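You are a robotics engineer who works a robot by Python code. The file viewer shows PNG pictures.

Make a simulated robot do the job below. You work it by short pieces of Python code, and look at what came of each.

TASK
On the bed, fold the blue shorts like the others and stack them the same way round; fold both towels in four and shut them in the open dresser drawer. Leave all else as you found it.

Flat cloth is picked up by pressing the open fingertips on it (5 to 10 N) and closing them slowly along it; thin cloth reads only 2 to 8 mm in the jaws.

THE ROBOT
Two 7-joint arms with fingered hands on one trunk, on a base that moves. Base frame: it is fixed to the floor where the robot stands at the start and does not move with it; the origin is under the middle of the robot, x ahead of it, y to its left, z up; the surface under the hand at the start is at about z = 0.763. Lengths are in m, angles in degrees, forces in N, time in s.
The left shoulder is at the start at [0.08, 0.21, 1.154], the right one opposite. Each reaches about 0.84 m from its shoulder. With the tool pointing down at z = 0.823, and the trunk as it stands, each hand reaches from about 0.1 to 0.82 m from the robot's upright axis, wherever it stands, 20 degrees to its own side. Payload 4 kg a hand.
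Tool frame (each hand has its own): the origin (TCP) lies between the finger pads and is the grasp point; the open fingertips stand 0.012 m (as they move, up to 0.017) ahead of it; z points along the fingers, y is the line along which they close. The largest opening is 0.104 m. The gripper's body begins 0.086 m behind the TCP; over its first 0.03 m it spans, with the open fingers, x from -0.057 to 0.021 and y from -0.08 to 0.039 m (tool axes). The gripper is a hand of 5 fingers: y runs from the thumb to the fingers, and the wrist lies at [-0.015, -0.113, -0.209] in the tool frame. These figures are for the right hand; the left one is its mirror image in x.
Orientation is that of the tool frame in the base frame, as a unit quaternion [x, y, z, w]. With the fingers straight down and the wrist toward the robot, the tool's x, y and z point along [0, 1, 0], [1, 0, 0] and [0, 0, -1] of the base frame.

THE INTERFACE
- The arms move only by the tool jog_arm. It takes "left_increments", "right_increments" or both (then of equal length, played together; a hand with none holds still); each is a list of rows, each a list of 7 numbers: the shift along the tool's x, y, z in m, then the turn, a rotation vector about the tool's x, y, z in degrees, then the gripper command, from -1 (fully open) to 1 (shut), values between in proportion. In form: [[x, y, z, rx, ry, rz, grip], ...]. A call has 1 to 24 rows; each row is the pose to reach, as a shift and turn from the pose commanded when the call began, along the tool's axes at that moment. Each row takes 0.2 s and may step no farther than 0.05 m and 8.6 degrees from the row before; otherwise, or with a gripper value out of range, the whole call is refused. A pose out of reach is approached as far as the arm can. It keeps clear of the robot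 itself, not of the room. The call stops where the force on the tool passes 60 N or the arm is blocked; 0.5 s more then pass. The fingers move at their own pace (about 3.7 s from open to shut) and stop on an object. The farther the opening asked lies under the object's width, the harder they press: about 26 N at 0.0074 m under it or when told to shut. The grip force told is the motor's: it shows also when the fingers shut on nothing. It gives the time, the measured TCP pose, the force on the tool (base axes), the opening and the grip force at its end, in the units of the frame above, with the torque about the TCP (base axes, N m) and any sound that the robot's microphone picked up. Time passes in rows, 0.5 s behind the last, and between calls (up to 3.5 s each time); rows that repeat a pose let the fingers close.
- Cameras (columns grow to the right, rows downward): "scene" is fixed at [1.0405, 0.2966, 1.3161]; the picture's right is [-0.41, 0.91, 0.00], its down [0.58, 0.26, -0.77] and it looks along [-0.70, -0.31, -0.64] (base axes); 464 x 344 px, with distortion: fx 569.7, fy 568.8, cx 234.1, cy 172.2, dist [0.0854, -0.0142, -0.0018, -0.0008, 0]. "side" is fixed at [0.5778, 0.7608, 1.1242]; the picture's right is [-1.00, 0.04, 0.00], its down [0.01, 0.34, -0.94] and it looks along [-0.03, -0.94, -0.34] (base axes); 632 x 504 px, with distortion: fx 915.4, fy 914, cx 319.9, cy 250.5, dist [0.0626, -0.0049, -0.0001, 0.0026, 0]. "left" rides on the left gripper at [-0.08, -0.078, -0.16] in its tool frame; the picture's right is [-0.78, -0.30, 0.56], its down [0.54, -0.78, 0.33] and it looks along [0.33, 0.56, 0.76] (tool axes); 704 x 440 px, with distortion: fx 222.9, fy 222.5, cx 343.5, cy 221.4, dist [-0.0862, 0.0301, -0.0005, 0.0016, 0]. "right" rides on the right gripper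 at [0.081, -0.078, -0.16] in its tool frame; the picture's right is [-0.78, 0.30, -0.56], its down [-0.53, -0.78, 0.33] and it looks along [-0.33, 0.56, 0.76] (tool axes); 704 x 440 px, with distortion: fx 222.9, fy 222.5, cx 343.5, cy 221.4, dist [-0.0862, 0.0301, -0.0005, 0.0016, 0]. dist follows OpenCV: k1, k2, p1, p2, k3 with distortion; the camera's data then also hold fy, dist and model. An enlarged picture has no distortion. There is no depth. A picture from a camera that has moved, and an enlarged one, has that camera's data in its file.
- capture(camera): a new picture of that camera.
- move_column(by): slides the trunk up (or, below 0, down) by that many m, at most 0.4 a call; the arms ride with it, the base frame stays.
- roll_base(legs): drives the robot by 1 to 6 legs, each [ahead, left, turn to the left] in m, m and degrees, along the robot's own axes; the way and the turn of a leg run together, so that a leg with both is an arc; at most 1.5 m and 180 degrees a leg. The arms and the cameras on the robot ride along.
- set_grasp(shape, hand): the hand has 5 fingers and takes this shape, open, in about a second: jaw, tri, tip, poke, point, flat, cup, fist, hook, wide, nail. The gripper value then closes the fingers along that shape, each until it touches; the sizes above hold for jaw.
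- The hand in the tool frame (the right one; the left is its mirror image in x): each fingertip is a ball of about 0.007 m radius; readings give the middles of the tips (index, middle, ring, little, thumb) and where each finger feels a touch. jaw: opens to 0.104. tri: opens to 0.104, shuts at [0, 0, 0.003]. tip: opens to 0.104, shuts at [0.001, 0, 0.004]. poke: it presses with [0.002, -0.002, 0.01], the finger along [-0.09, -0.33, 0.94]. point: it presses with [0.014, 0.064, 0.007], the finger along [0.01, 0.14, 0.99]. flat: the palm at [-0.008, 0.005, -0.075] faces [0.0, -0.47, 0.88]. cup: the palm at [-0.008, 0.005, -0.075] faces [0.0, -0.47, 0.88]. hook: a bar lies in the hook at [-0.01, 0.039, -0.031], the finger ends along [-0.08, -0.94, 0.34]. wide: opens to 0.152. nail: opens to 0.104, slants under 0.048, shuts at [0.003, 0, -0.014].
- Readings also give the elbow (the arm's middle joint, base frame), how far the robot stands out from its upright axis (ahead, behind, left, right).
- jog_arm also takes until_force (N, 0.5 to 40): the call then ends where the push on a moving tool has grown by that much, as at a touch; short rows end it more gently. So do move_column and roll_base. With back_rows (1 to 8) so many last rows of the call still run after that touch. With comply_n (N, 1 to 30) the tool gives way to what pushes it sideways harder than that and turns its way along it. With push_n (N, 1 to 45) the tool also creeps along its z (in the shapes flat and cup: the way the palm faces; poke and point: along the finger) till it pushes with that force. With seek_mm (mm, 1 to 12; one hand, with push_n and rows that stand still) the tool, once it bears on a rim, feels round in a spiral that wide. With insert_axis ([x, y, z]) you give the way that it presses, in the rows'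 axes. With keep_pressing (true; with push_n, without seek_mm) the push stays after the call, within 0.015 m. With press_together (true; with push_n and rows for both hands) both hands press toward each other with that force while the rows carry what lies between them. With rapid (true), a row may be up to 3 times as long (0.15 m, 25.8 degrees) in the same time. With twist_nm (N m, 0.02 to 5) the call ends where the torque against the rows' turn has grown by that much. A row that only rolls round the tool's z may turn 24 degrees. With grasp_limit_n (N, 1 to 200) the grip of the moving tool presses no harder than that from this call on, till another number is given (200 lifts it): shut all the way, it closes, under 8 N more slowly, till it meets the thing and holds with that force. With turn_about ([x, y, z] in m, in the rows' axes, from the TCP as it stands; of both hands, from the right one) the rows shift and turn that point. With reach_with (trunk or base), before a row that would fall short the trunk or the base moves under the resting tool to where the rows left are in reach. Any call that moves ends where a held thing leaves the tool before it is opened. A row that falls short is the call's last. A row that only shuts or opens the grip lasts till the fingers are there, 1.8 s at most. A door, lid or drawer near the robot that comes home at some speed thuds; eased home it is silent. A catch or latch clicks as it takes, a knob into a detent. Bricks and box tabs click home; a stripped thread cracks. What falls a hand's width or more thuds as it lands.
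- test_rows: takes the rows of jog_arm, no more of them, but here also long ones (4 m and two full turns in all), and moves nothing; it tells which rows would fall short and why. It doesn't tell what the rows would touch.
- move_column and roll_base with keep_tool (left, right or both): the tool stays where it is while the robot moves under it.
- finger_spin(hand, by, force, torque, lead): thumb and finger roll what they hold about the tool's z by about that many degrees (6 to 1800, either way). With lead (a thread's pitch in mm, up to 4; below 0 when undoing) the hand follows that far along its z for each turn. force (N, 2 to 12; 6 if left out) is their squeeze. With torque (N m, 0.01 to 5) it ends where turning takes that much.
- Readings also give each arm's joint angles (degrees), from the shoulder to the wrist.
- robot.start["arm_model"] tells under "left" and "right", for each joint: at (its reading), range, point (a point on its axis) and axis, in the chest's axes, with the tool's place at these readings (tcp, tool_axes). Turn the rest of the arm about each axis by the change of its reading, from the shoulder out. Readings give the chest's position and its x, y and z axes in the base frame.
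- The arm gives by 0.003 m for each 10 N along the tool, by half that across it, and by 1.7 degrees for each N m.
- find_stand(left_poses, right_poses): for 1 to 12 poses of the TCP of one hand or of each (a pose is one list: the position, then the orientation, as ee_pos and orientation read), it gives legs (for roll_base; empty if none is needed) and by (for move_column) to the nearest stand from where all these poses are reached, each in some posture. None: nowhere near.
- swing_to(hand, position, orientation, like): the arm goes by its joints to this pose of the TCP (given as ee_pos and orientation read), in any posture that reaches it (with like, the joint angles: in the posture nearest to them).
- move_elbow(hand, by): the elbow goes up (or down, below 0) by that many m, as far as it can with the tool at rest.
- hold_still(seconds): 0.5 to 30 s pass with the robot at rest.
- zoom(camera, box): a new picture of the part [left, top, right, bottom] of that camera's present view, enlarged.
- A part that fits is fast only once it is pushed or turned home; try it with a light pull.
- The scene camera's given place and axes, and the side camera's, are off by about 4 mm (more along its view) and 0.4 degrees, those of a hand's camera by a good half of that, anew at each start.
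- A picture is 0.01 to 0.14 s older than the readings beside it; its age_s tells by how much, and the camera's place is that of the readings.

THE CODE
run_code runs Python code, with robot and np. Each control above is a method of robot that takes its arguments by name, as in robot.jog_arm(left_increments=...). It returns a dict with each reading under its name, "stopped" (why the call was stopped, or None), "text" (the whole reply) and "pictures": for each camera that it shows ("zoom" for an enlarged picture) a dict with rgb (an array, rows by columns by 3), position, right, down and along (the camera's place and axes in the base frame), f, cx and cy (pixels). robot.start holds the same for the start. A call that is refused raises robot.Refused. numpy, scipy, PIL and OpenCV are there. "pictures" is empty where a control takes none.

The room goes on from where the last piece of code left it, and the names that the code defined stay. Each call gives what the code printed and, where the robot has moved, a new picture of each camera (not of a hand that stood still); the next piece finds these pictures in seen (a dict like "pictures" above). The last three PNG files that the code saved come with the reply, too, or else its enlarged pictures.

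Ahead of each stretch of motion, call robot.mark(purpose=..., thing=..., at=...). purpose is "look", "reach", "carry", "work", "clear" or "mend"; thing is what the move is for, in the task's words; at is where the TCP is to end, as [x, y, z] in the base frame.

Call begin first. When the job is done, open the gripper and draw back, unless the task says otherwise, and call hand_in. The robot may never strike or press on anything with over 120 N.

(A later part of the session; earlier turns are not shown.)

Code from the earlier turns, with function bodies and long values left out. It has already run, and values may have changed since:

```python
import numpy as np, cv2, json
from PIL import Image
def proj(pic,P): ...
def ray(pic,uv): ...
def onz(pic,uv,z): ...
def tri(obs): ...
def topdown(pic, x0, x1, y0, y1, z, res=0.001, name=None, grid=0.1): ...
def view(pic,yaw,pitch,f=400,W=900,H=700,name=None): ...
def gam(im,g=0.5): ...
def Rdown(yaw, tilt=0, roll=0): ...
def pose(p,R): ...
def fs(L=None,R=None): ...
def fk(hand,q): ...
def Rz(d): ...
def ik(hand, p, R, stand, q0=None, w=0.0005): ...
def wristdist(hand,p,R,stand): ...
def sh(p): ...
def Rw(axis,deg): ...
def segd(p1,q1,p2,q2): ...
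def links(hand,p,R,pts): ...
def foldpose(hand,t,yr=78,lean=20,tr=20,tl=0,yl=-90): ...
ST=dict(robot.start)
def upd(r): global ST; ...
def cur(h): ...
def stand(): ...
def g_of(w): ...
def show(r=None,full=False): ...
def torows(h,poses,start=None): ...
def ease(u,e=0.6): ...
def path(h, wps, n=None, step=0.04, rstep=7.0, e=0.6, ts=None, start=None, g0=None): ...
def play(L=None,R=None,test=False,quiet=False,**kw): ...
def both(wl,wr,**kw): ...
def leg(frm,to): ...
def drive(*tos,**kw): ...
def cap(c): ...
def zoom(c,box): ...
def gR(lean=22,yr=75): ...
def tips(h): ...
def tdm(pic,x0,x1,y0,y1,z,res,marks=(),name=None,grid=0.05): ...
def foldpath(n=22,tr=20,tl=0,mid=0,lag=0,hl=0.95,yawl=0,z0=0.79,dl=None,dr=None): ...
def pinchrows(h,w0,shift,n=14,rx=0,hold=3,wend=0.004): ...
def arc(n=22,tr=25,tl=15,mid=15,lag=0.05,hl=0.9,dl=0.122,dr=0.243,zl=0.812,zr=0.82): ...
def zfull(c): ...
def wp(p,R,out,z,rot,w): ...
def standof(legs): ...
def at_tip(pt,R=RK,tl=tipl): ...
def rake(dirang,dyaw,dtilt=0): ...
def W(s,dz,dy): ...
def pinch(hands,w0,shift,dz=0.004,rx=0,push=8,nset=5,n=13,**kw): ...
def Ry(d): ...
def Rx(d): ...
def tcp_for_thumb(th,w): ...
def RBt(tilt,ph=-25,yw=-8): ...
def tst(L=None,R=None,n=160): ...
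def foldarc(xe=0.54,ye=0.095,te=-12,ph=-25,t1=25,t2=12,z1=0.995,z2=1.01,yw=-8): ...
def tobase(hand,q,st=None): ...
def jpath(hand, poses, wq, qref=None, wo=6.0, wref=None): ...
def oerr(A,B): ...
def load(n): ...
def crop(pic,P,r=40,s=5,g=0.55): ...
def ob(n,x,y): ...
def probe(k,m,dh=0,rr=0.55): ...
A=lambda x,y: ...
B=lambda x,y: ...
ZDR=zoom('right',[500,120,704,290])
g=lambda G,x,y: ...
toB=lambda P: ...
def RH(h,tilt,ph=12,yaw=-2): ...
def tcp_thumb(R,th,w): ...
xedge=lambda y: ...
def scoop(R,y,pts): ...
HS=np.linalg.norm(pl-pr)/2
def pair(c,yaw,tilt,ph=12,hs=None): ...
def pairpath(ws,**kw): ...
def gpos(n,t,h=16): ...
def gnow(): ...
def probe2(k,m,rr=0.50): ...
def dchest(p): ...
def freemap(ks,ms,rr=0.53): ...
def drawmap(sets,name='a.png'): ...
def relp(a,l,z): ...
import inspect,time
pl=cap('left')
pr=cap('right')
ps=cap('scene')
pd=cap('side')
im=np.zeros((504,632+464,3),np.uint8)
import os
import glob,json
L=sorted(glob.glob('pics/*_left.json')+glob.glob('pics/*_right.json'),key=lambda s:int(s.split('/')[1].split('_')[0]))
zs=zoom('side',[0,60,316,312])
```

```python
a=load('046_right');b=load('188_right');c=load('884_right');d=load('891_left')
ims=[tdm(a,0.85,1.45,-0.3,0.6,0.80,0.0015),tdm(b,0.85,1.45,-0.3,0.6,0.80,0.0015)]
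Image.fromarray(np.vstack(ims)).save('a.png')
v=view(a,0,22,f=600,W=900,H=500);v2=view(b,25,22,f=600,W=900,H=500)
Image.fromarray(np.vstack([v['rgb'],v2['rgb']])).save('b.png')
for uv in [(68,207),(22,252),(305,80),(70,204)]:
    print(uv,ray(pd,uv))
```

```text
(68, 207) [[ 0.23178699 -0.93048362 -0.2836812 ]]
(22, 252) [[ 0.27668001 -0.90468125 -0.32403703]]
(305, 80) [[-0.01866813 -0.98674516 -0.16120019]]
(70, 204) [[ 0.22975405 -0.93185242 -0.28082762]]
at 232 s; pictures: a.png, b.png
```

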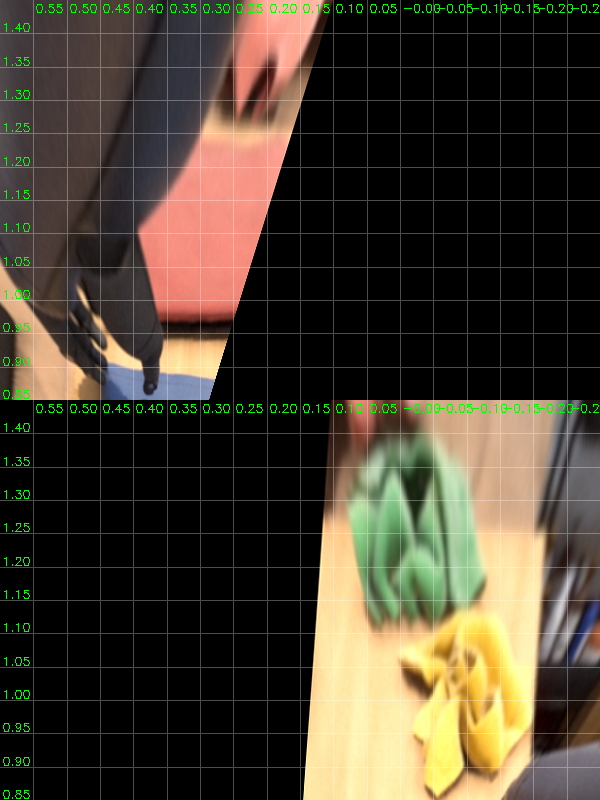

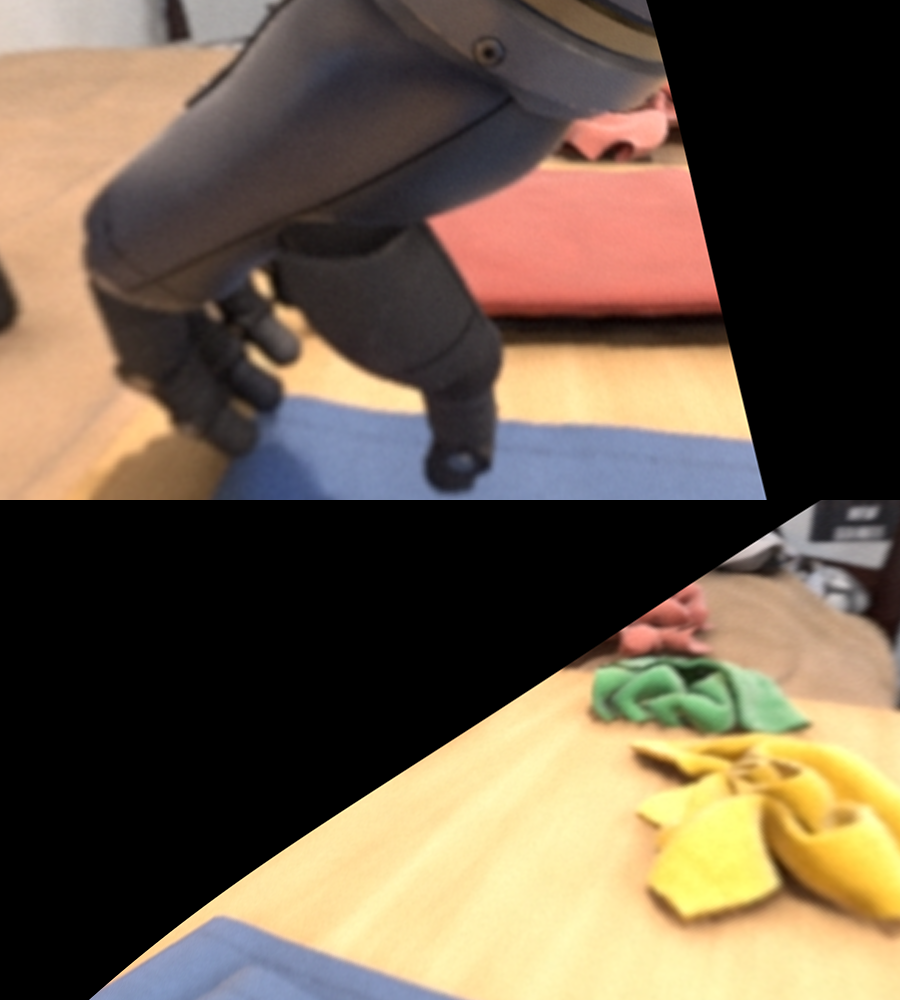

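```python
im1=tdm(pl,0.2,1.5,-0.5,0.7,0.774,0.002,marks=[(0.335,-0.171),(0.38,0.544),(0.62,-0.193),(0.84,-0.207)],grid=0.1)
im2=tdm(pr,0.2,1.5,-0.5,0.7,0.774,0.002,marks=[(0.335,-0.171),(0.38,0.544),(0.62,-0.193),(0.84,-0.207)],grid=0.1)
Image.fromarray(np.hstack([im1,im2])).save('a.png')
zz=zoom('right',[300,260,500,420]);Image.fromarray(zz['rgb']).save('b.png')
print(HS)
```

```text
0.09498885460936983
at 232 s; pictures: a.png, b.png
```

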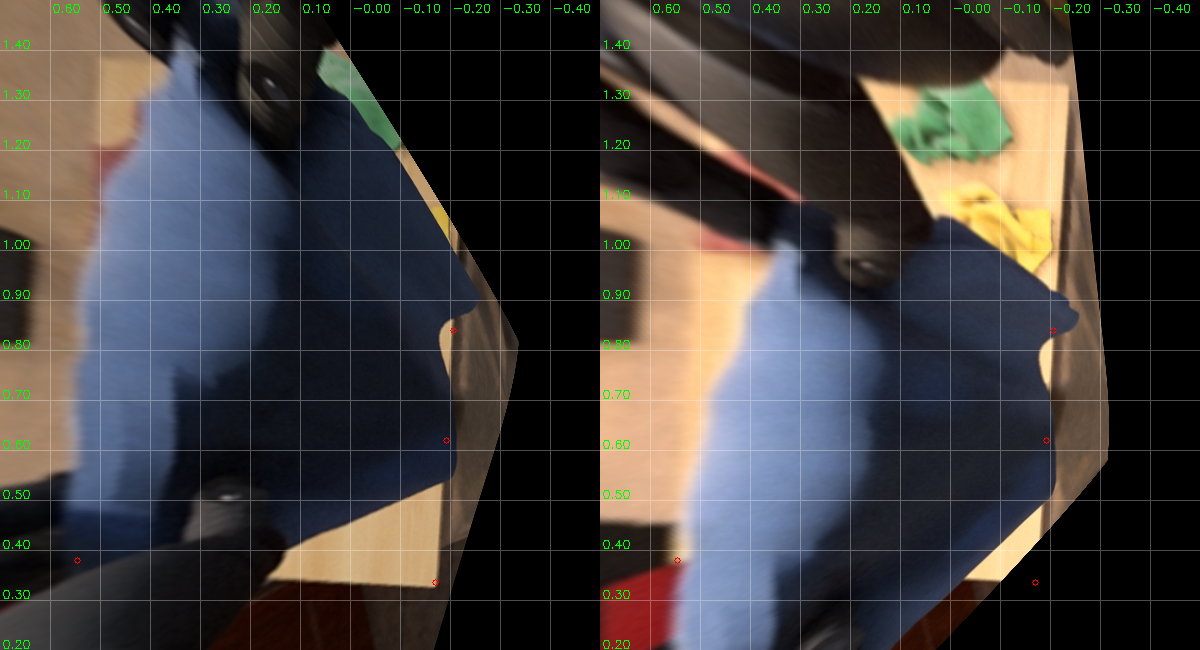

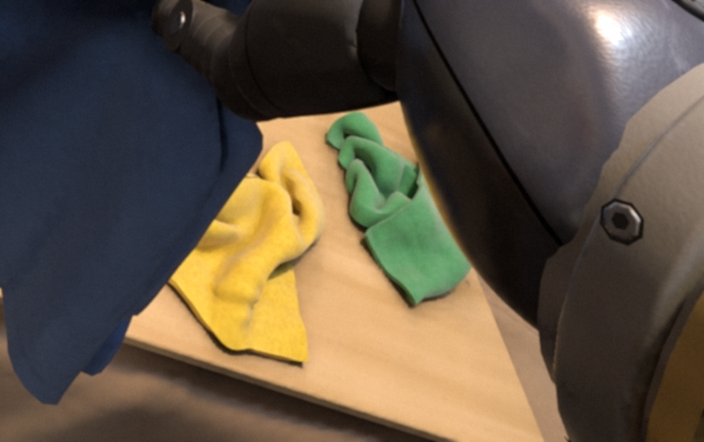

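```python
robot.mark(purpose='carry',thing='blue shorts',at=[1.02,0.20,0.83])
r=drive((1.075,-0.578,87.0))
print(stand())
```

```text
t 235.1 stopped None base [1.0617, -0.5756, 87.8] chest z 1.224
  left [0.9828, -0.0709, 1.0974] F [-0.4, -0.9, -0.6] w 0.0041 gf 26.3 q [-0.8, 22.4, -14.5, 128.8, -1.9, -80.8, 17.7] elb [0.854, -0.392, 0.939]
  right [1.1708, -0.0791, 1.098] F [0.2, 0.7, -0.6] w 0.0047 gf 26.3 q [11.7, 25.1, -31.2, 128.6, -2.2, -81.4, 25.4] elb [1.31, -0.399, 0.945]
   | stops so far: 3
(1.0617, -0.5756, 87.8, 1.224)
at 235 s; pictures: scene, right, left, side
```

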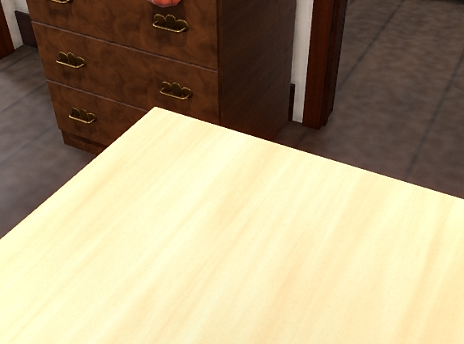

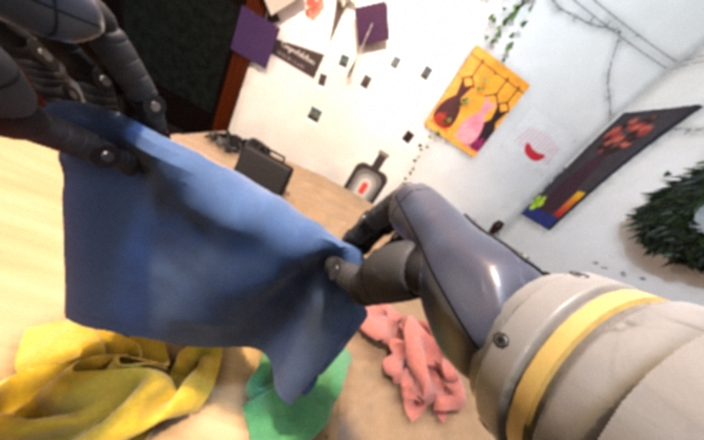

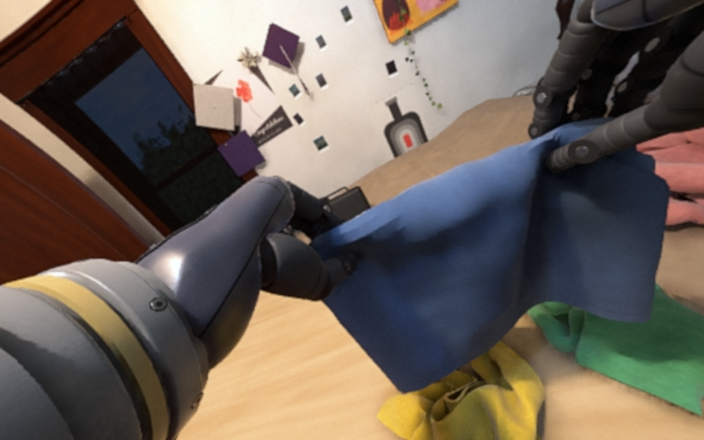

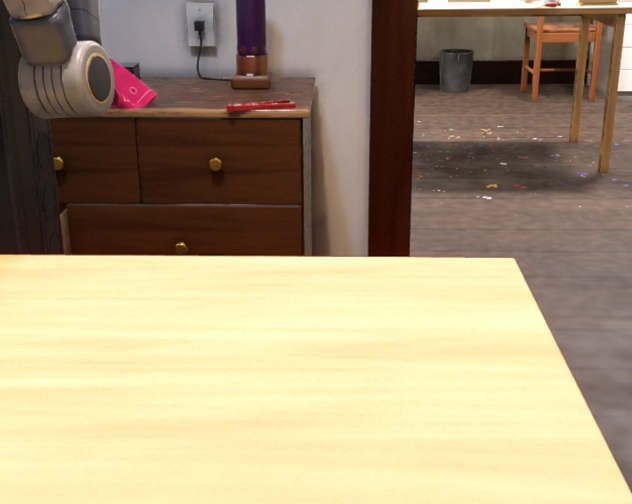

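```python
P235l=seen['left'];P235r=seen['right']
for y,z,t in [(0.30,1.17,55),(0.32,1.17,58),(0.33,1.17,60),(0.34,1.18,60),(0.35,1.19,62)]:
    L,R=pairpath([((1.113,y,z),88.5,t)])
    print(y,z,t,len(L),round(wristdist('left',L[-1][0],L[-1][1],stand()),3),round(wristdist('right',R[-1][0],R[-1][1],stand()),3),tst(L,R))
# where does the packet hang now?
for nm,ul,ur in [('hem corner centre-fold',(402,391),(67,317)),('hem corner outer',(655,322),(290,402))]:
    print(nm,tri([(P235l,ul),(P235r,ur)]))
```

```text
0.3 1.17 55 12 0.574 0.573 every row is in reach
0.32 1.17 58 12 0.593 0.593 every row is in reach
0.33 1.17 60 13 0.604 0.604 every row is in reach
0.34 1.18 60 13 0.613 0.613 left hand would fall short: row 13 (row 13: joint 4 at its end (1 is at the shoulder); short by 0.01 m and 1.0 degrees; no clear posture reaches the last pose f / right hand would fall short: row 13 (row 13: joint 4 at its end (1 is at the shoulder); short by 0.01 m and 1.0 degrees; no clear posture reaches the last pose 
0.35 1.19 62 13 0.622 0.623 left hand would fall short: row 12, 13 (row 12: joint 4 at its end (1 is at the shoulder); short by 0.003 m and 0.0 degrees; no clear posture reaches the last p / right hand would fall short: row 12, 13 (row 12: joint 4 at its end (1 is at the shoulder); short by 0.003 m and 0.0 degrees; no clear posture reaches the last 
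hem corner centre-fold (array([ 0.94705615, -0.07896765,  0.88566904]), array([0.0015, 0.0015]))
hem corner outer (array([ 1.20979908, -0.1064012 ,  0.90113793]), array([0.001, 0.001]))
at 238 s; pictures: scene, side
```

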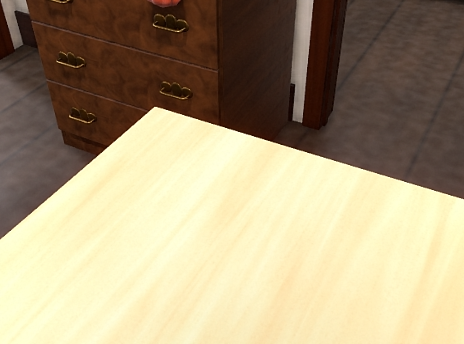

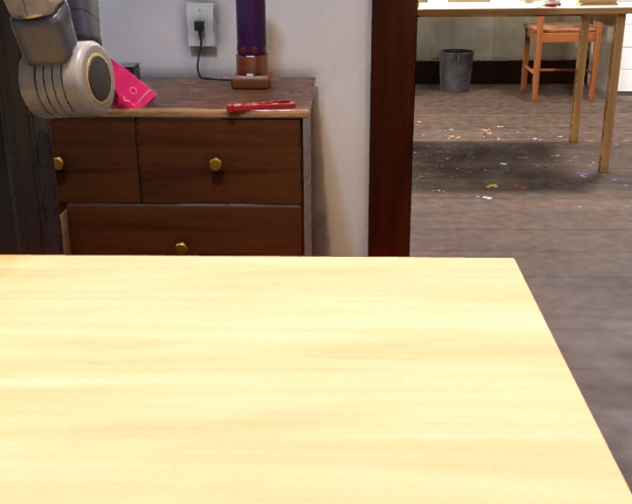

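```python
zl=zoom('left',[300,130,700,420]);zr=zoom('right',[30,130,400,420])
def gm(im,g=0.45): return (255*(im/255.)**g).astype(np.uint8)
Image.fromarray(gm(zl['rgb'])).save('a.png');Image.fromarray(gm(zr['rgb'])).save('b.png')
print(zl['rgb'].shape,zr['rgb'].shape)
```

```text
(442, 704, 3) (442, 704, 3)
at 238 s; pictures: a.png, b.png
```

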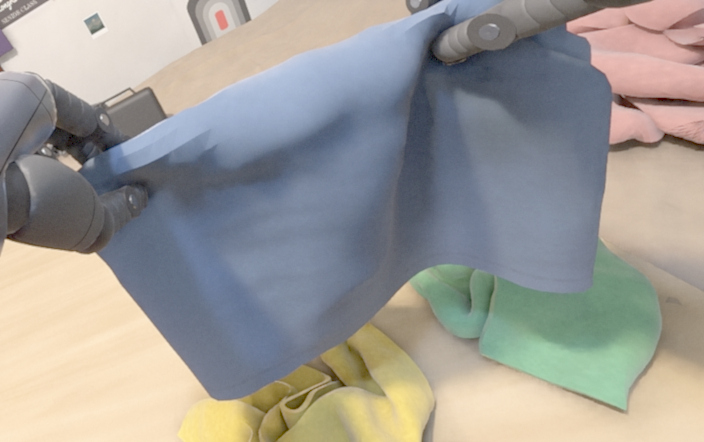

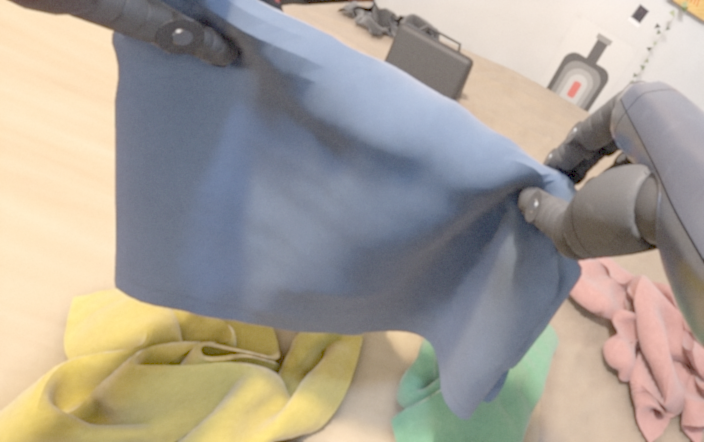

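```python
def armresp(rows,p0,T,dt,mode):
    # rows: (n,3) y,z,tilt ; returns samples
    t=np.arange(0,T,dt);tk=np.arange(len(rows)+1)*0.2;W=np.vstack([p0,rows])
    ta=np.floor(t/0.1+1)*0.1 if mode==2 else t
    A=np.stack([np.interp(ta,tk,W[:,k]) for k in range(W.shape[1])],1)
    taus={0:(0.125,0.125),1:(0.12,0.03),2:(0.1,0.1)}[mode];dl={0:0,1:0.1,2:0.1}[mode]
    for tau in taus:
        B=A.copy()
        for i in range(1,len(t)): B[i]=B[i-1]+(A[i]-B[i-1])*dt/tau
        A=B
    k=int(dl/dt)
    if k: A=np.vstack([np.repeat(A[:1],k,0),A[:-k]])
    return A
def simchain(H,Ls,damp,cd,dt=0.001,N=16,c=0.022,mu=0.8,pre=1.0,ground=None,rec=50):
    # H: (M,T,3) hand y,z,tilt ; Ls,damp,cd: (M,)
    M=len(Ls);ds=(np.array(Ls)/N)[:,None];g=9.81
    def root(h):
        a=np.radians(h[:,2]);d=np.stack([np.sin(a),-np.cos(a)],1);return h[:,:2]-d*ds,h[:,:2]
    X=np.zeros((M,N+2,2));X[:,0],X[:,1]=root(H[:,0])
    for i in range(2,N+2): X[:,i]=X[:,i-1]+np.array([0.0,-1])*ds
    V=np.zeros_like(X);kb=(g*c**3/ds**4)[...,None];out=[]
    w=np.ones(N+2);w[:2]=0;npre=int(pre/dt)
    for s in range(-npre,H.shape[1]):
        h=H[:,max(s,0)];dm=np.array(damp)[:,None,None] if s>=0 else 10
        K=X[:,:-2]-2*X[:,1:-1]+X[:,2:];KV=V[:,:-2]-2*V[:,1:-1]+V[:,2:];K=K+0.008*KV
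        F=np.zeros_like(X);F[:,:-2]-=kb*K;F[:,1:-1]+=2*kb*K;F[:,2:]-=kb*K;F[...,1]-=g
        Tn=np.gradient(X,axis=1);Tn/=np.linalg.norm(Tn,axis=2,keepdims=True)+1e-9;Nn=np.stack([-Tn[...,1],Tn[...,0]],2)
        vn=(V*Nn).sum(2,keepdims=True);F-=np.array(cd)[:,None,None]*np.abs(vn)*vn*Nn;F-=dm*V
        V=V+dt*F;Y=X+dt*V;Y[:,0],Y[:,1]=root(h)
        for it in range(3):
            for o in (1,2):
                a=np.arange(o,N+1,2);d=Y[:,a+1]-Y[:,a];l=np.linalg.norm(d,axis=2,keepdims=True);cor=(l-ds[...,None])*d/l/(w[a]+w[a+1])[None,:,None]
                Y[:,a]+=cor*w[a][None,:,None];Y[:,a+1]-=cor*w[a+1][None,:,None]
        gz=ground(Y[...,0]);pen=np.clip(gz-Y[...,1],0,0.002)*w;Y[...,1]+=pen
        dx=Y[...,0]-X[...,0];Y[...,0]-=np.sign(dx)*np.minimum(np.abs(dx),mu*pen)
        V=(Y-X)/dt;X=Y
        if s>=0 and s%rec==0: out.append(X.copy())
    return np.array(out)
grd=lambda y: 0.777+0.028*np.clip((y-0.16)/0.01,0,1)*np.clip((0.455-y)/0.01,0,1)
def plotsim(outs,name,cols=4,sc=620,y0=-0.2,z1=1.15):
    M=outs.shape[1];W,Hh=int(0.8*sc*0.7),int(0.42*sc*0.7);s=sc*0.7;ims=[]
    for m in range(M):
        im=np.full((Hh,W,3),255,np.uint8);f=lambda P:np.stack([(P[...,0]-y0)*s,(z1-P[...,1])*s],-1).astype(np.int32)
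        yy=np.linspace(y0,y0+0.8,200);cv2.polylines(im,[f(np.stack([yy,grd(yy)-0.005],1))],False,(200,0,0),1)
        for k in range(0,len(outs),2): cv2.polylines(im,[f(outs[k,m])],False,(150,150,220),1)
        cv2.polylines(im,[f(outs[-1,m])],False,(0,0,0),2);ims.append(im)
    while len(ims)%cols: ims.append(np.zeros_like(ims[0]))
    Image.fromarray(np.vstack([np.hstack(ims[i:i+cols]) for i in range(0,len(ims),cols)])).save(name)
def trial(rows,p0,name=None,T=None):
    T=T or len(rows)*0.2+0.8;H=[];Ls=[];dm=[];cd=[]
    for mode in (0,1,2):
        h=armresp(np.array(rows,float),np.array(p0,float),T,0.001,mode)
        for L_,d_,c_ in [(0.21,0.3,0.5),(0.245,0.3,0.5),(0.21,2,4),(0.245,2,4)]:
            H.append(h);Ls.append(L_);dm.append(d_);cd.append(c_)
    o=simchain(np.array(H),Ls,dm,cd,ground=grd)
    print(np.round(o[-1,:,-1,0]-np.array(Ls),3).reshape(3,4).tolist(),'peak hand',np.round([h[:,0].max() for h in H[::4]],3))
    if name: plotsim(o,name)
    return o
p0=(-0.075,1.098,32)
t0=time.time()
o=trial([(-0.07,1.09,38),(-0.03,1.08,42),(0.08,1.08,46),(0.225,1.08,50),(0.31,1.06,54),(0.30,0.94,50),(0.26,0.85,46),(0.24,0.845,45)],p0,'a.png')
o=trial([(-0.075,1.09,40),(0.02,1.08,44),(0.165,1.08,48),(0.31,1.06,54),(0.31,0.95,52),(0.26,0.85,46),(0.24,0.845,45)],p0,'b.png')
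print(time.time()-t0)
```

```text
[[0.155, 0.1, 0.072, -0.015], [0.184, 0.149, 0.097, 0.012], [0.179, 0.136, 0.09, 0.005]] peak hand [0.283 0.294 0.291]
[[0.18, 0.07, 0.046, -0.033], [0.213, 0.121, 0.068, -0.015], [0.205, 0.107, 0.06, -0.018]] peak hand [0.281 0.296 0.292]
2.126300811767578
at 238 s; pictures: a.png, b.png
```

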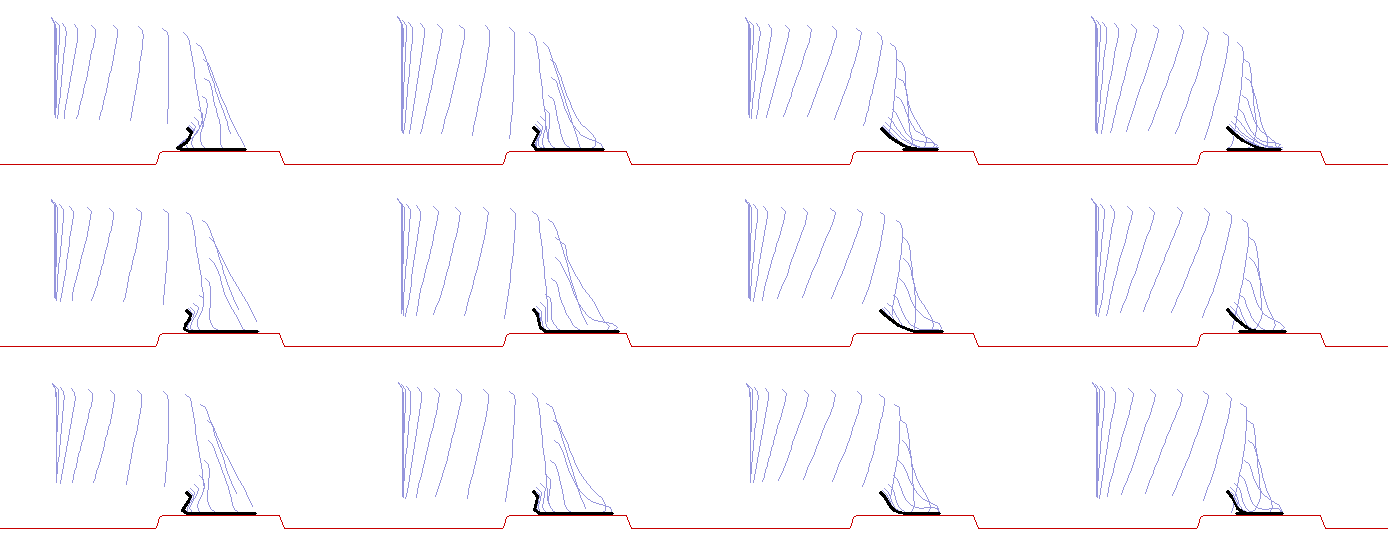

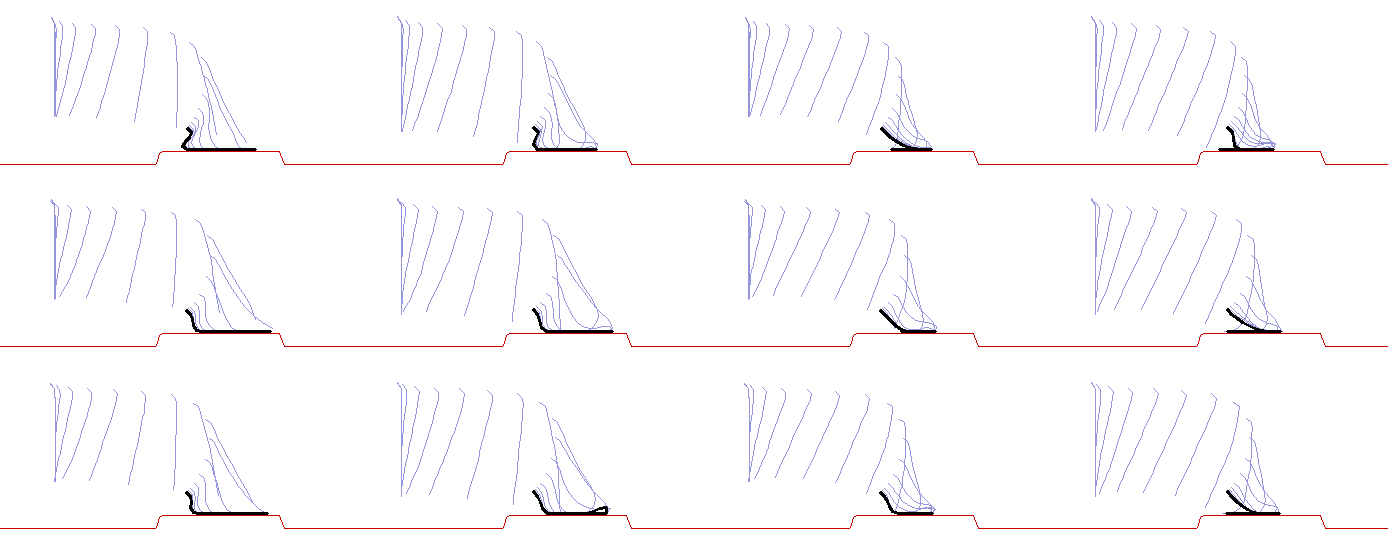

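```python
c0=(cur('left')[0]+cur('right')[0])/2;print(c0)
ws=[((1.084,0.0,1.12),88,38),((1.097,0.13,1.16),88.3,46),((1.109,0.255,1.19),88.5,52),((1.113,0.30,1.195),88.5,55)]
W=[pair(*w) for w in ws];L=[(w[0][0],w[0][1],1.0) for w in W];R=[(w[1][0],w[1][1],1.0) for w in W]
print(tst(L,R))
robot.mark(purpose='carry',thing='blue shorts',at=[1.02,0.30,1.195])
r=upd(robot.jog_arm(left_increments=torows('left',L),right_increments=torows('right',R),rapid=True))
SW=[(r['t'],r['pictures'])]
for i in range(7):
    q=robot.capture(camera='left');SW.append((q.get('t'),q['pictures']))
show(r);print(r['text'][:1500])
print([(t,{k:v.get('age_s') for k,v in p.items()}) for t,p in SW]);print(q['text'])
```

```text
[ 1.0768 -0.075   1.0977]
every row is in reach
t 239.3 stopped None base [1.0619, -0.5756, 87.8] chest z 1.224
  left [1.0181, 0.3025, 1.1956] F [-0.8, -0.3, -1.4] w 0.004 gf 25.6 q [-5.0, 74.1, -10.7, 31.8, 1.5, -12.9, 15.7] elb [0.886, -0.207, 1.123]
  right [1.2075, 0.2979, 1.1964] F [1.0, 0.0, -1.2] w 0.0045 gf 26.1 q [4.1, 75.9, -29.6, 31.7, 24.7, -10.8, 11.3] elb [1.315, -0.221, 1.134]
   | left joints allow a turn about the tool's z of: [0.0, 0.0]
   | right joints allow a turn about the tool's z of: [0.0, 0.0]
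   | stops so far: 3
t: 239.3
left_ee_pos: [1.0181, 0.3025, 1.1956]
left_orientation: [0.06, 0.882, 0.456, 0.099]
left_force: [-0.8, -0.3, -1.4]
left_torque: [-0.06, -0.23, -0.26]
left_gripper_width: 0.004
left_finger_force: 25.6
left_shape: jaw
left_fingertips: [[-0.0071, 0.0142, 0.0048], [0.0113, 0.0111, 0.0045], [0.0278, 0.0051, 0.0004], [0.0422, 0.0076, -0.0112], [-0.0027, -0.0037, 0.0014]]
left_joint angles: [-5.0, 74.1, -10.7, 31.8, 1.5, -12.9, 15.7]
left_elbow: [0.886, -0.207, 1.123]
right_ee_pos: [1.2075, 0.2979, 1.1964]
right_orientation: [-0.038, 0.882, 0.461, -0.086]
right_force: [1.0, 0.0, -1.2]
right_torque: [0.22, 0.64, 0.0]
right_gripper_width: 0.0045
right_finger_force: 26.1
right_shape: jaw
right_fingertips: [[0.0013, 0.0138, 0.0043], [-0.0107, 0.0101, 0.0031], [-0.0272, 0.005, -0.0001], [-0.0431, 0.0071, -0.0117], [0.0065, -0.0032, 0.0012]]
right_joint angles: [4.1, 75.9, -29.6, 31.7, 24.7, -10.8, 11.3]
right_elbow: [1.315, -0.221, 1.134]
left joints allow a turn about the tool's z of: [0.0, 0.0]
right joints allow a turn about the tool's z of: [0.0, 0.0]
trunk travel left (down, up): [-0.599, 0.241]
robot x, y, heading: [1.0619, -0.5756, 87.8]
stands out: [0.9, 0.27, 0.28, 0.31]
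chest position: [1.0609, -0.5714, 1.224]
chest axes: [[0.039, 0.9992, -0.0042], [-0.9992, 0.039, 0.0002], [0.0003, 0.0042, 1.0]]
stops so far: 3
[(239.3, {}), (None, {'left': 0.108}), (None, {'left': 0.095}), (None, {'left': 0.106}), (None, {'left': 0.117}), (None, {'left': 0.118}), (None, {'left': 0.109}), (None, {'left': 0.123})]
taken
at 241 s; pictures: scene, right, left, side
```

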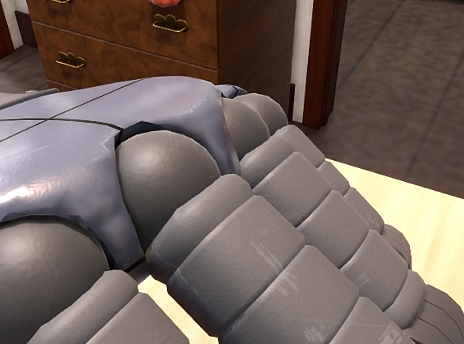

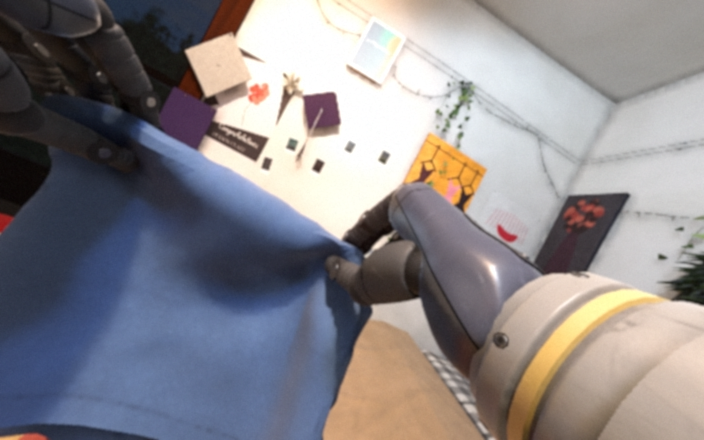

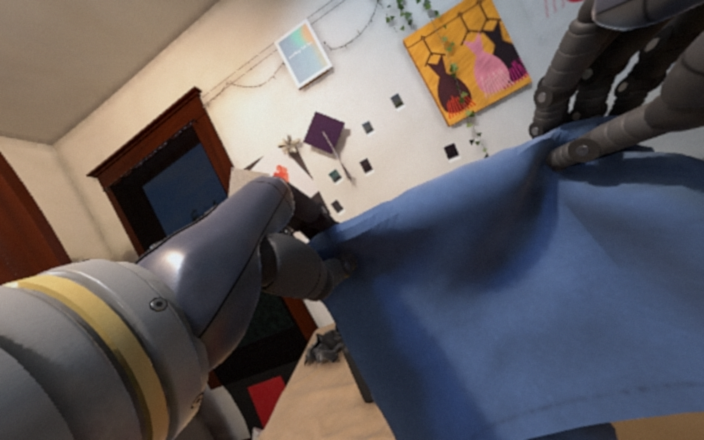

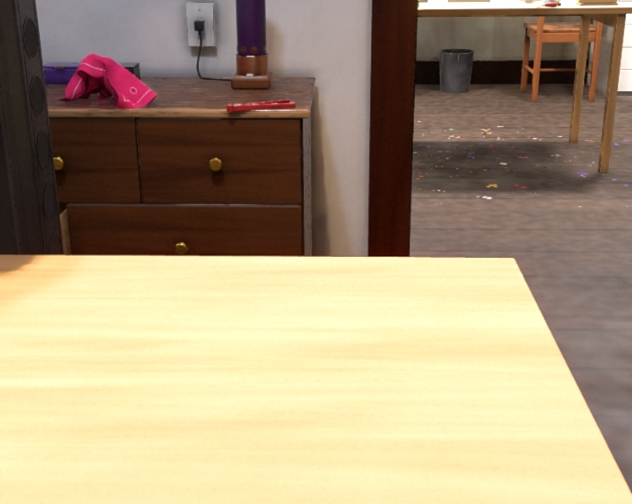

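```python
P241l=cap('left');P241r=cap('right')
ims=[cv2.resize(gm(p['left']['rgb'],0.6),(469,293)) for t,p in SW[1:]]+[cv2.resize(gm(x['rgb'],0.6),(469,293)) for x in (seen['left'],P241l)]
Image.fromarray(np.vstack([np.hstack(ims[i:i+3]) for i in (0,3,6)])).save('a.png')
Image.fromarray(np.vstack([gm(P241l['rgb'],0.6),gm(P241r['rgb'],0.6)])).save('b.png')
print([{k:v for k,v in p['left'].items() if k not in('rgb','position','right','down','along')} for t,p in SW[1:3]])
L_=sorted(glob.glob('pics/*_left.json'),key=lambda s:int(s.split('/')[1].split('_')[0]));print(open(L_[-1]).read())
```

```text
[{'f': 222.9, 'cx': 343.5, 'cy': 221.4, 'fy': 222.5, 'dist': array([-0.0862,  0.0301, -0.0005,  0.0016,  0.    ]), 'model': 'radial', 'age_s': 0.108}, {'f': 222.9, 'cx': 343.5, 'cy': 221.4, 'fy': 222.5, 'dist': array([-0.0862,  0.0301, -0.0005,  0.0016,  0.    ]), 'model': 'radial', 'age_s': 0.095}]
{"position": [1.0581, 0.1153, 1.2312], "right": [0.8785, 0.1208, -0.4621], "down": [-0.4556, -0.0794, -0.8867], "along": [-0.1437, 0.9896, -0.0147], "f": 222.9, "cx": 343.5, "cy": 221.4, "fy": 222.5, "dist": [-0.0862, 0.0301, -0.0005, 0.0016, 0], "model": "radial", "age_s": 0.104}
at 244 s; pictures: a.png, b.png
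```

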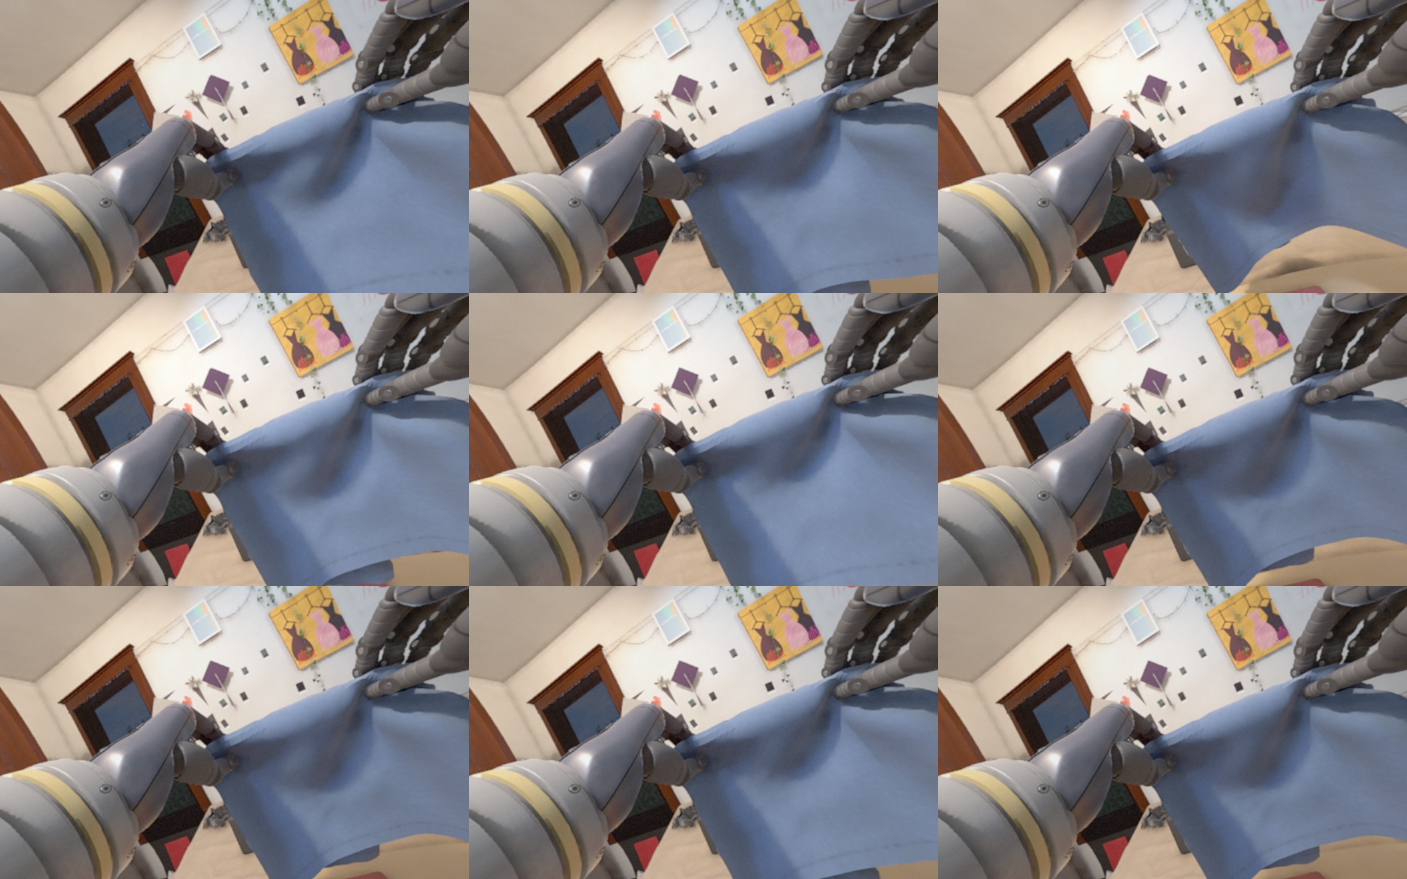

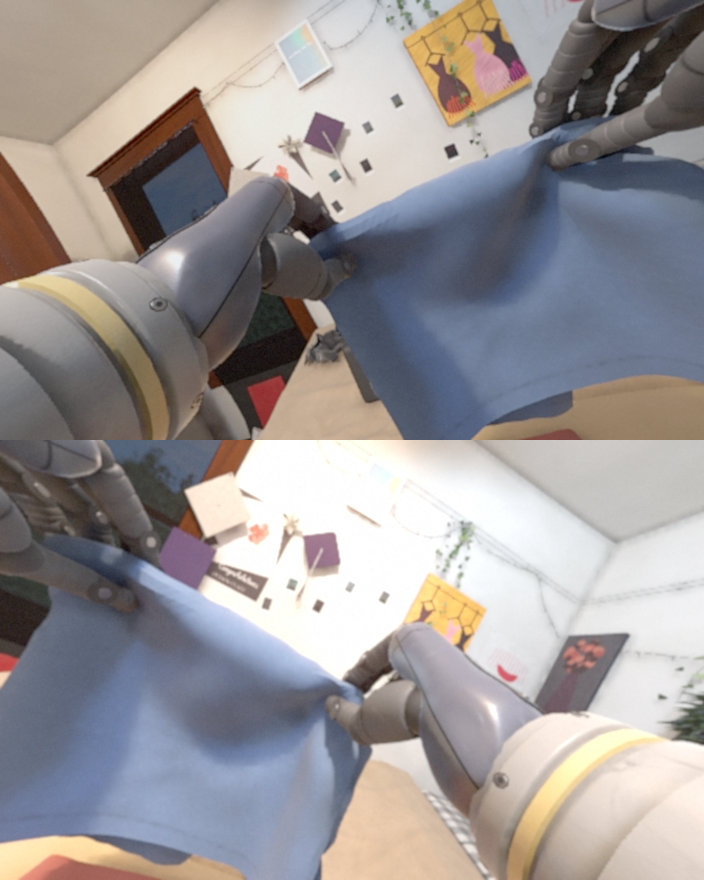

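```python
robot.hold_still(seconds=3) if False else None
def hemy(p,xs=(1.08,1.12,1.16),Lh=0.205):
    im=p['rgb'].astype(int);blue=(im[...,2]>im[...,0]+8);out=[]
    for x in xs:
        a=np.radians(np.linspace(45,-25,141));P=np.stack([x+0*a,0.30+Lh*np.sin(a),1.196-Lh*np.cos(a)],1);uv=proj(p,P)
        res=None
        for k,(u,v) in enumerate(uv):
            if not(0<=u<703 and 0<=v<439): res=('<',round(P[k,1],3));break
            if not blue[int(v),int(u)]: res=round(P[k,1],3);break
        out.append(res)
    return out
for t,p in SW[1:]: print(hemy(p['left']))
print('end',hemy(P241l))
for i in range(6):
    p=cap('left');print('now',hemy(p))
P245l=cap('left');P245r=cap('right')
Image.fromarray(np.hstack([tdm(P245l,0.9,1.4,0.1,0.7,0.80,0.001),tdm(P245r,0.9,1.4,0.1,0.7,0.80,0.001)])).save('a.png')
rows=[(0.0,1.12,38),(0.13,1.16,46),(0.255,1.19,52),(0.30,1.195,55)]
H=[];Ls=[];dm=[];cd=[]
for mode in (0,1,2):
    h=armresp(np.array(rows,float),np.array(p0,float),3.0,0.001,mode)
    for d_,c_ in [(0.1,0.5),(0.5,1),(0.3,3),(1.5,3)]: H.append(h);Ls.append(0.21);dm.append(d_);cd.append(c_)
o=simchain(np.array(H),Ls,dm,cd,ground=grd,rec=100)
np.set_printoptions(linewidth=200);print(np.round(o[8:,:,-1,0].T*100).astype(int))
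```

```text
[('<', np.float64(0.296)), ('<', np.float64(0.289)), ('<', np.float64(0.284))]
[('<', np.float64(0.298)), ('<', np.float64(0.289)), np.float64(0.296)]
[np.float64(0.346), np.float64(0.351), np.float64(0.432)]
[('<', np.float64(0.298)), np.float64(0.293), np.float64(0.313)]
[('<', np.float64(0.298)), ('<', np.float64(0.289)), ('<', np.float64(0.284))]
[np.float64(0.32), np.float64(0.314), np.float64(0.327)]
[np.float64(0.314), np.float64(0.309), np.float64(0.323)]
end [np.float64(0.313), np.float64(0.307), np.float64(0.32)]
now [np.float64(0.313), np.float64(0.307), np.float64(0.32)]
now [np.float64(0.313), np.float64(0.307), np.float64(0.32)]
now [np.float64(0.313), np.float64(0.307), np.float64(0.32)]
now [np.float64(0.313), np.float64(0.307), np.float64(0.32)]
now [np.float64(0.313), np.float64(0.307), np.float64(0.32)]
now [np.float64(0.313), np.float64(0.307), np.float64(0.32)]
[[25 31 33 32 29 26 26 28 32 34 34 32 29 26 27 29 32 34 33 31 28 27]
 [24 30 32 33 30 28 27 28 30 32 33 32 30 28 28 29 31 32 32 31 30 29]
 [21 27 31 33 32 30 28 28 29 31 32 33 31 30 28 28 30 31 32 32 31 29]
 [19 25 30 32 32 31 29 28 29 30 31 32 31 30 30 29 30 30 31 31 31 30]
 [26 33 36 35 30 26 24 26 31 35 36 34 29 25 25 28 32 35 35 32 28 26]
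 [24 31 35 35 32 28 26 26 29 33 34 33 31 28 27 28 30 33 33 32 30 28]
 [21 28 33 35 33 30 27 26 28 31 33 33 32 30 28 28 29 31 33 32 31 29]
 [19 26 31 34 34 31 29 28 28 30 31 32 32 30 29 29 29 30 31 31 31 30]
 [25 33 38 36 30 25 23 24 31 36 37 35 30 25 24 27 32 36 37 33 28 25]
 [23 31 36 36 32 27 25 25 29 33 35 34 31 27 26 28 30 33 34 32 30 28]
 [21 28 33 35 33 30 27 26 28 31 33 34 32 29 28 28 29 31 33 32 31 29]
 [19 26 31 34 33 31 29 28 28 30 31 32 32 30 29 29 29 30 31 31 31 30]]
at 244 s; pictures: a.png
```

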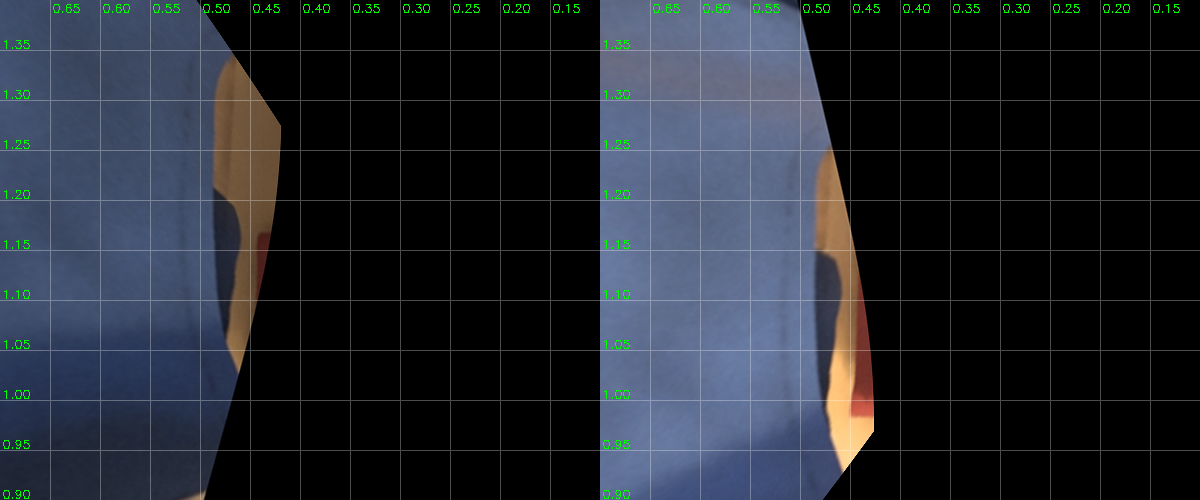

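```python
print('waist corner',tri([(P241l,(572,403)),(P241r,(190,421))]))
import shutil;print(shutil.which('gcc'),shutil.which('cc'),os.cpu_count())
from scipy.signal import lfilter
def armresp(rows,p0,T,dt,mode):
    t=np.arange(0,T,dt);tk=np.arange(len(rows)+1)*0.2;W=np.vstack([p0,rows])
    ta=np.floor(t/0.1+1)*0.1 if mode==2 else t
    A=np.stack([np.interp(ta,tk,W[:,k]) for k in range(W.shape[1])],1)-p0
    taus={0:(0.125,0.125),1:(0.12,0.03),2:(0.1,0.1),3:(0.06,0.06)}[mode];dl={0:0,1:0.1,2:0.1,3:0.13}[mode]
    for tau in taus: A=lfilter([dt/tau],[1,dt/tau-1],A,axis=0)
    k=int(dl/dt)
    if k: A=np.vstack([np.zeros((k,3)),A[:-k]])
    return A+p0
MODS=[(m,L_,d_,c_) for m in (0,1,3) for (L_,d_,c_) in [(0.21,0.3,1),(0.245,0.3,1),(0.21,0.6,3),(0.245,0.6,3)]]
def evalc(C,p0,rec=100000,dt=0.002,N=12):
    T=len(C[0])*0.2+0.7;H=[];Ls=[];dm=[];cd=[]
    for rows in C:
        hs={m:armresp(np.array(rows,float),np.array(p0,float),T,dt,m) for m in (0,1,3)}
        for m,L_,d_,c_ in MODS: H.append(hs[m]);Ls.append(L_);dm.append(d_);cd.append(c_)
    H=np.array(H);o=simchain(H,Ls,dm,cd,dt=dt,N=N,ground=grd,rec=min(rec,H.shape[1]-1),pre=0.4)
    return o,(o[-1,:,-1,0]-np.array(Ls)).reshape(len(C),-1)
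p0=(0.30,1.086,55)
base=[(0.21,1.085,50),(0.13,1.085,45),(0.22,1.085,48),(0.31,1.08,55),(0.27,1.0,50),(0.23,0.88,45),(0.215,0.845,42)]
t0=time.time();o,e=evalc([base],p0,rec=25);print(np.round(e,3),time.time()-t0);plotsim(o,'a.png')
```

```text
waist corner (array([1.15473599, 0.36293385, 0.93116135]), array([0.0006, 0.0006]))
None None 2
[[0.149 0.123 0.151 0.036 0.163 0.173 0.169 0.06  0.171 0.179 0.176 0.075]] 0.4093801975250244
at 244 s; pictures: a.png
```

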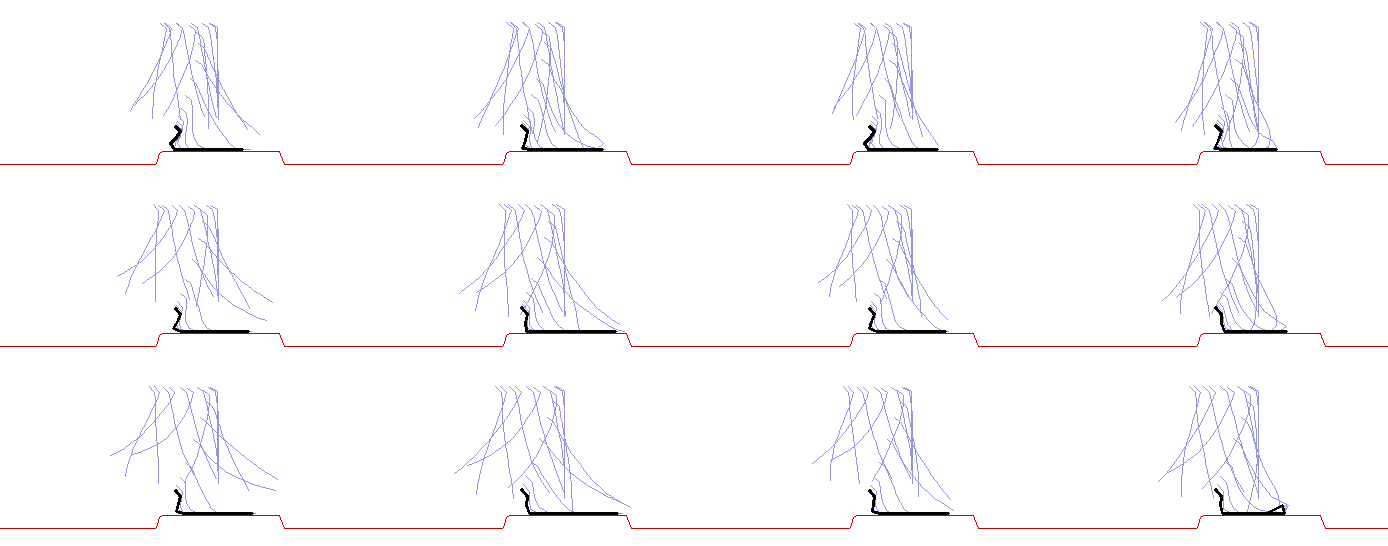

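```python
zl=zoom('left',[440,340,640,440]);zr=zoom('right',[40,350,240,440])
Image.fromarray(np.vstack([gm(zl['rgb'],0.5),gm(zr['rgb'],0.5)])).save('a.png');print(zl['rgb'].shape,P245r['position'])
```

```text
(442, 704, 3) [1.1581 0.1132 1.2302]
at 244 s; pictures: a.png
```

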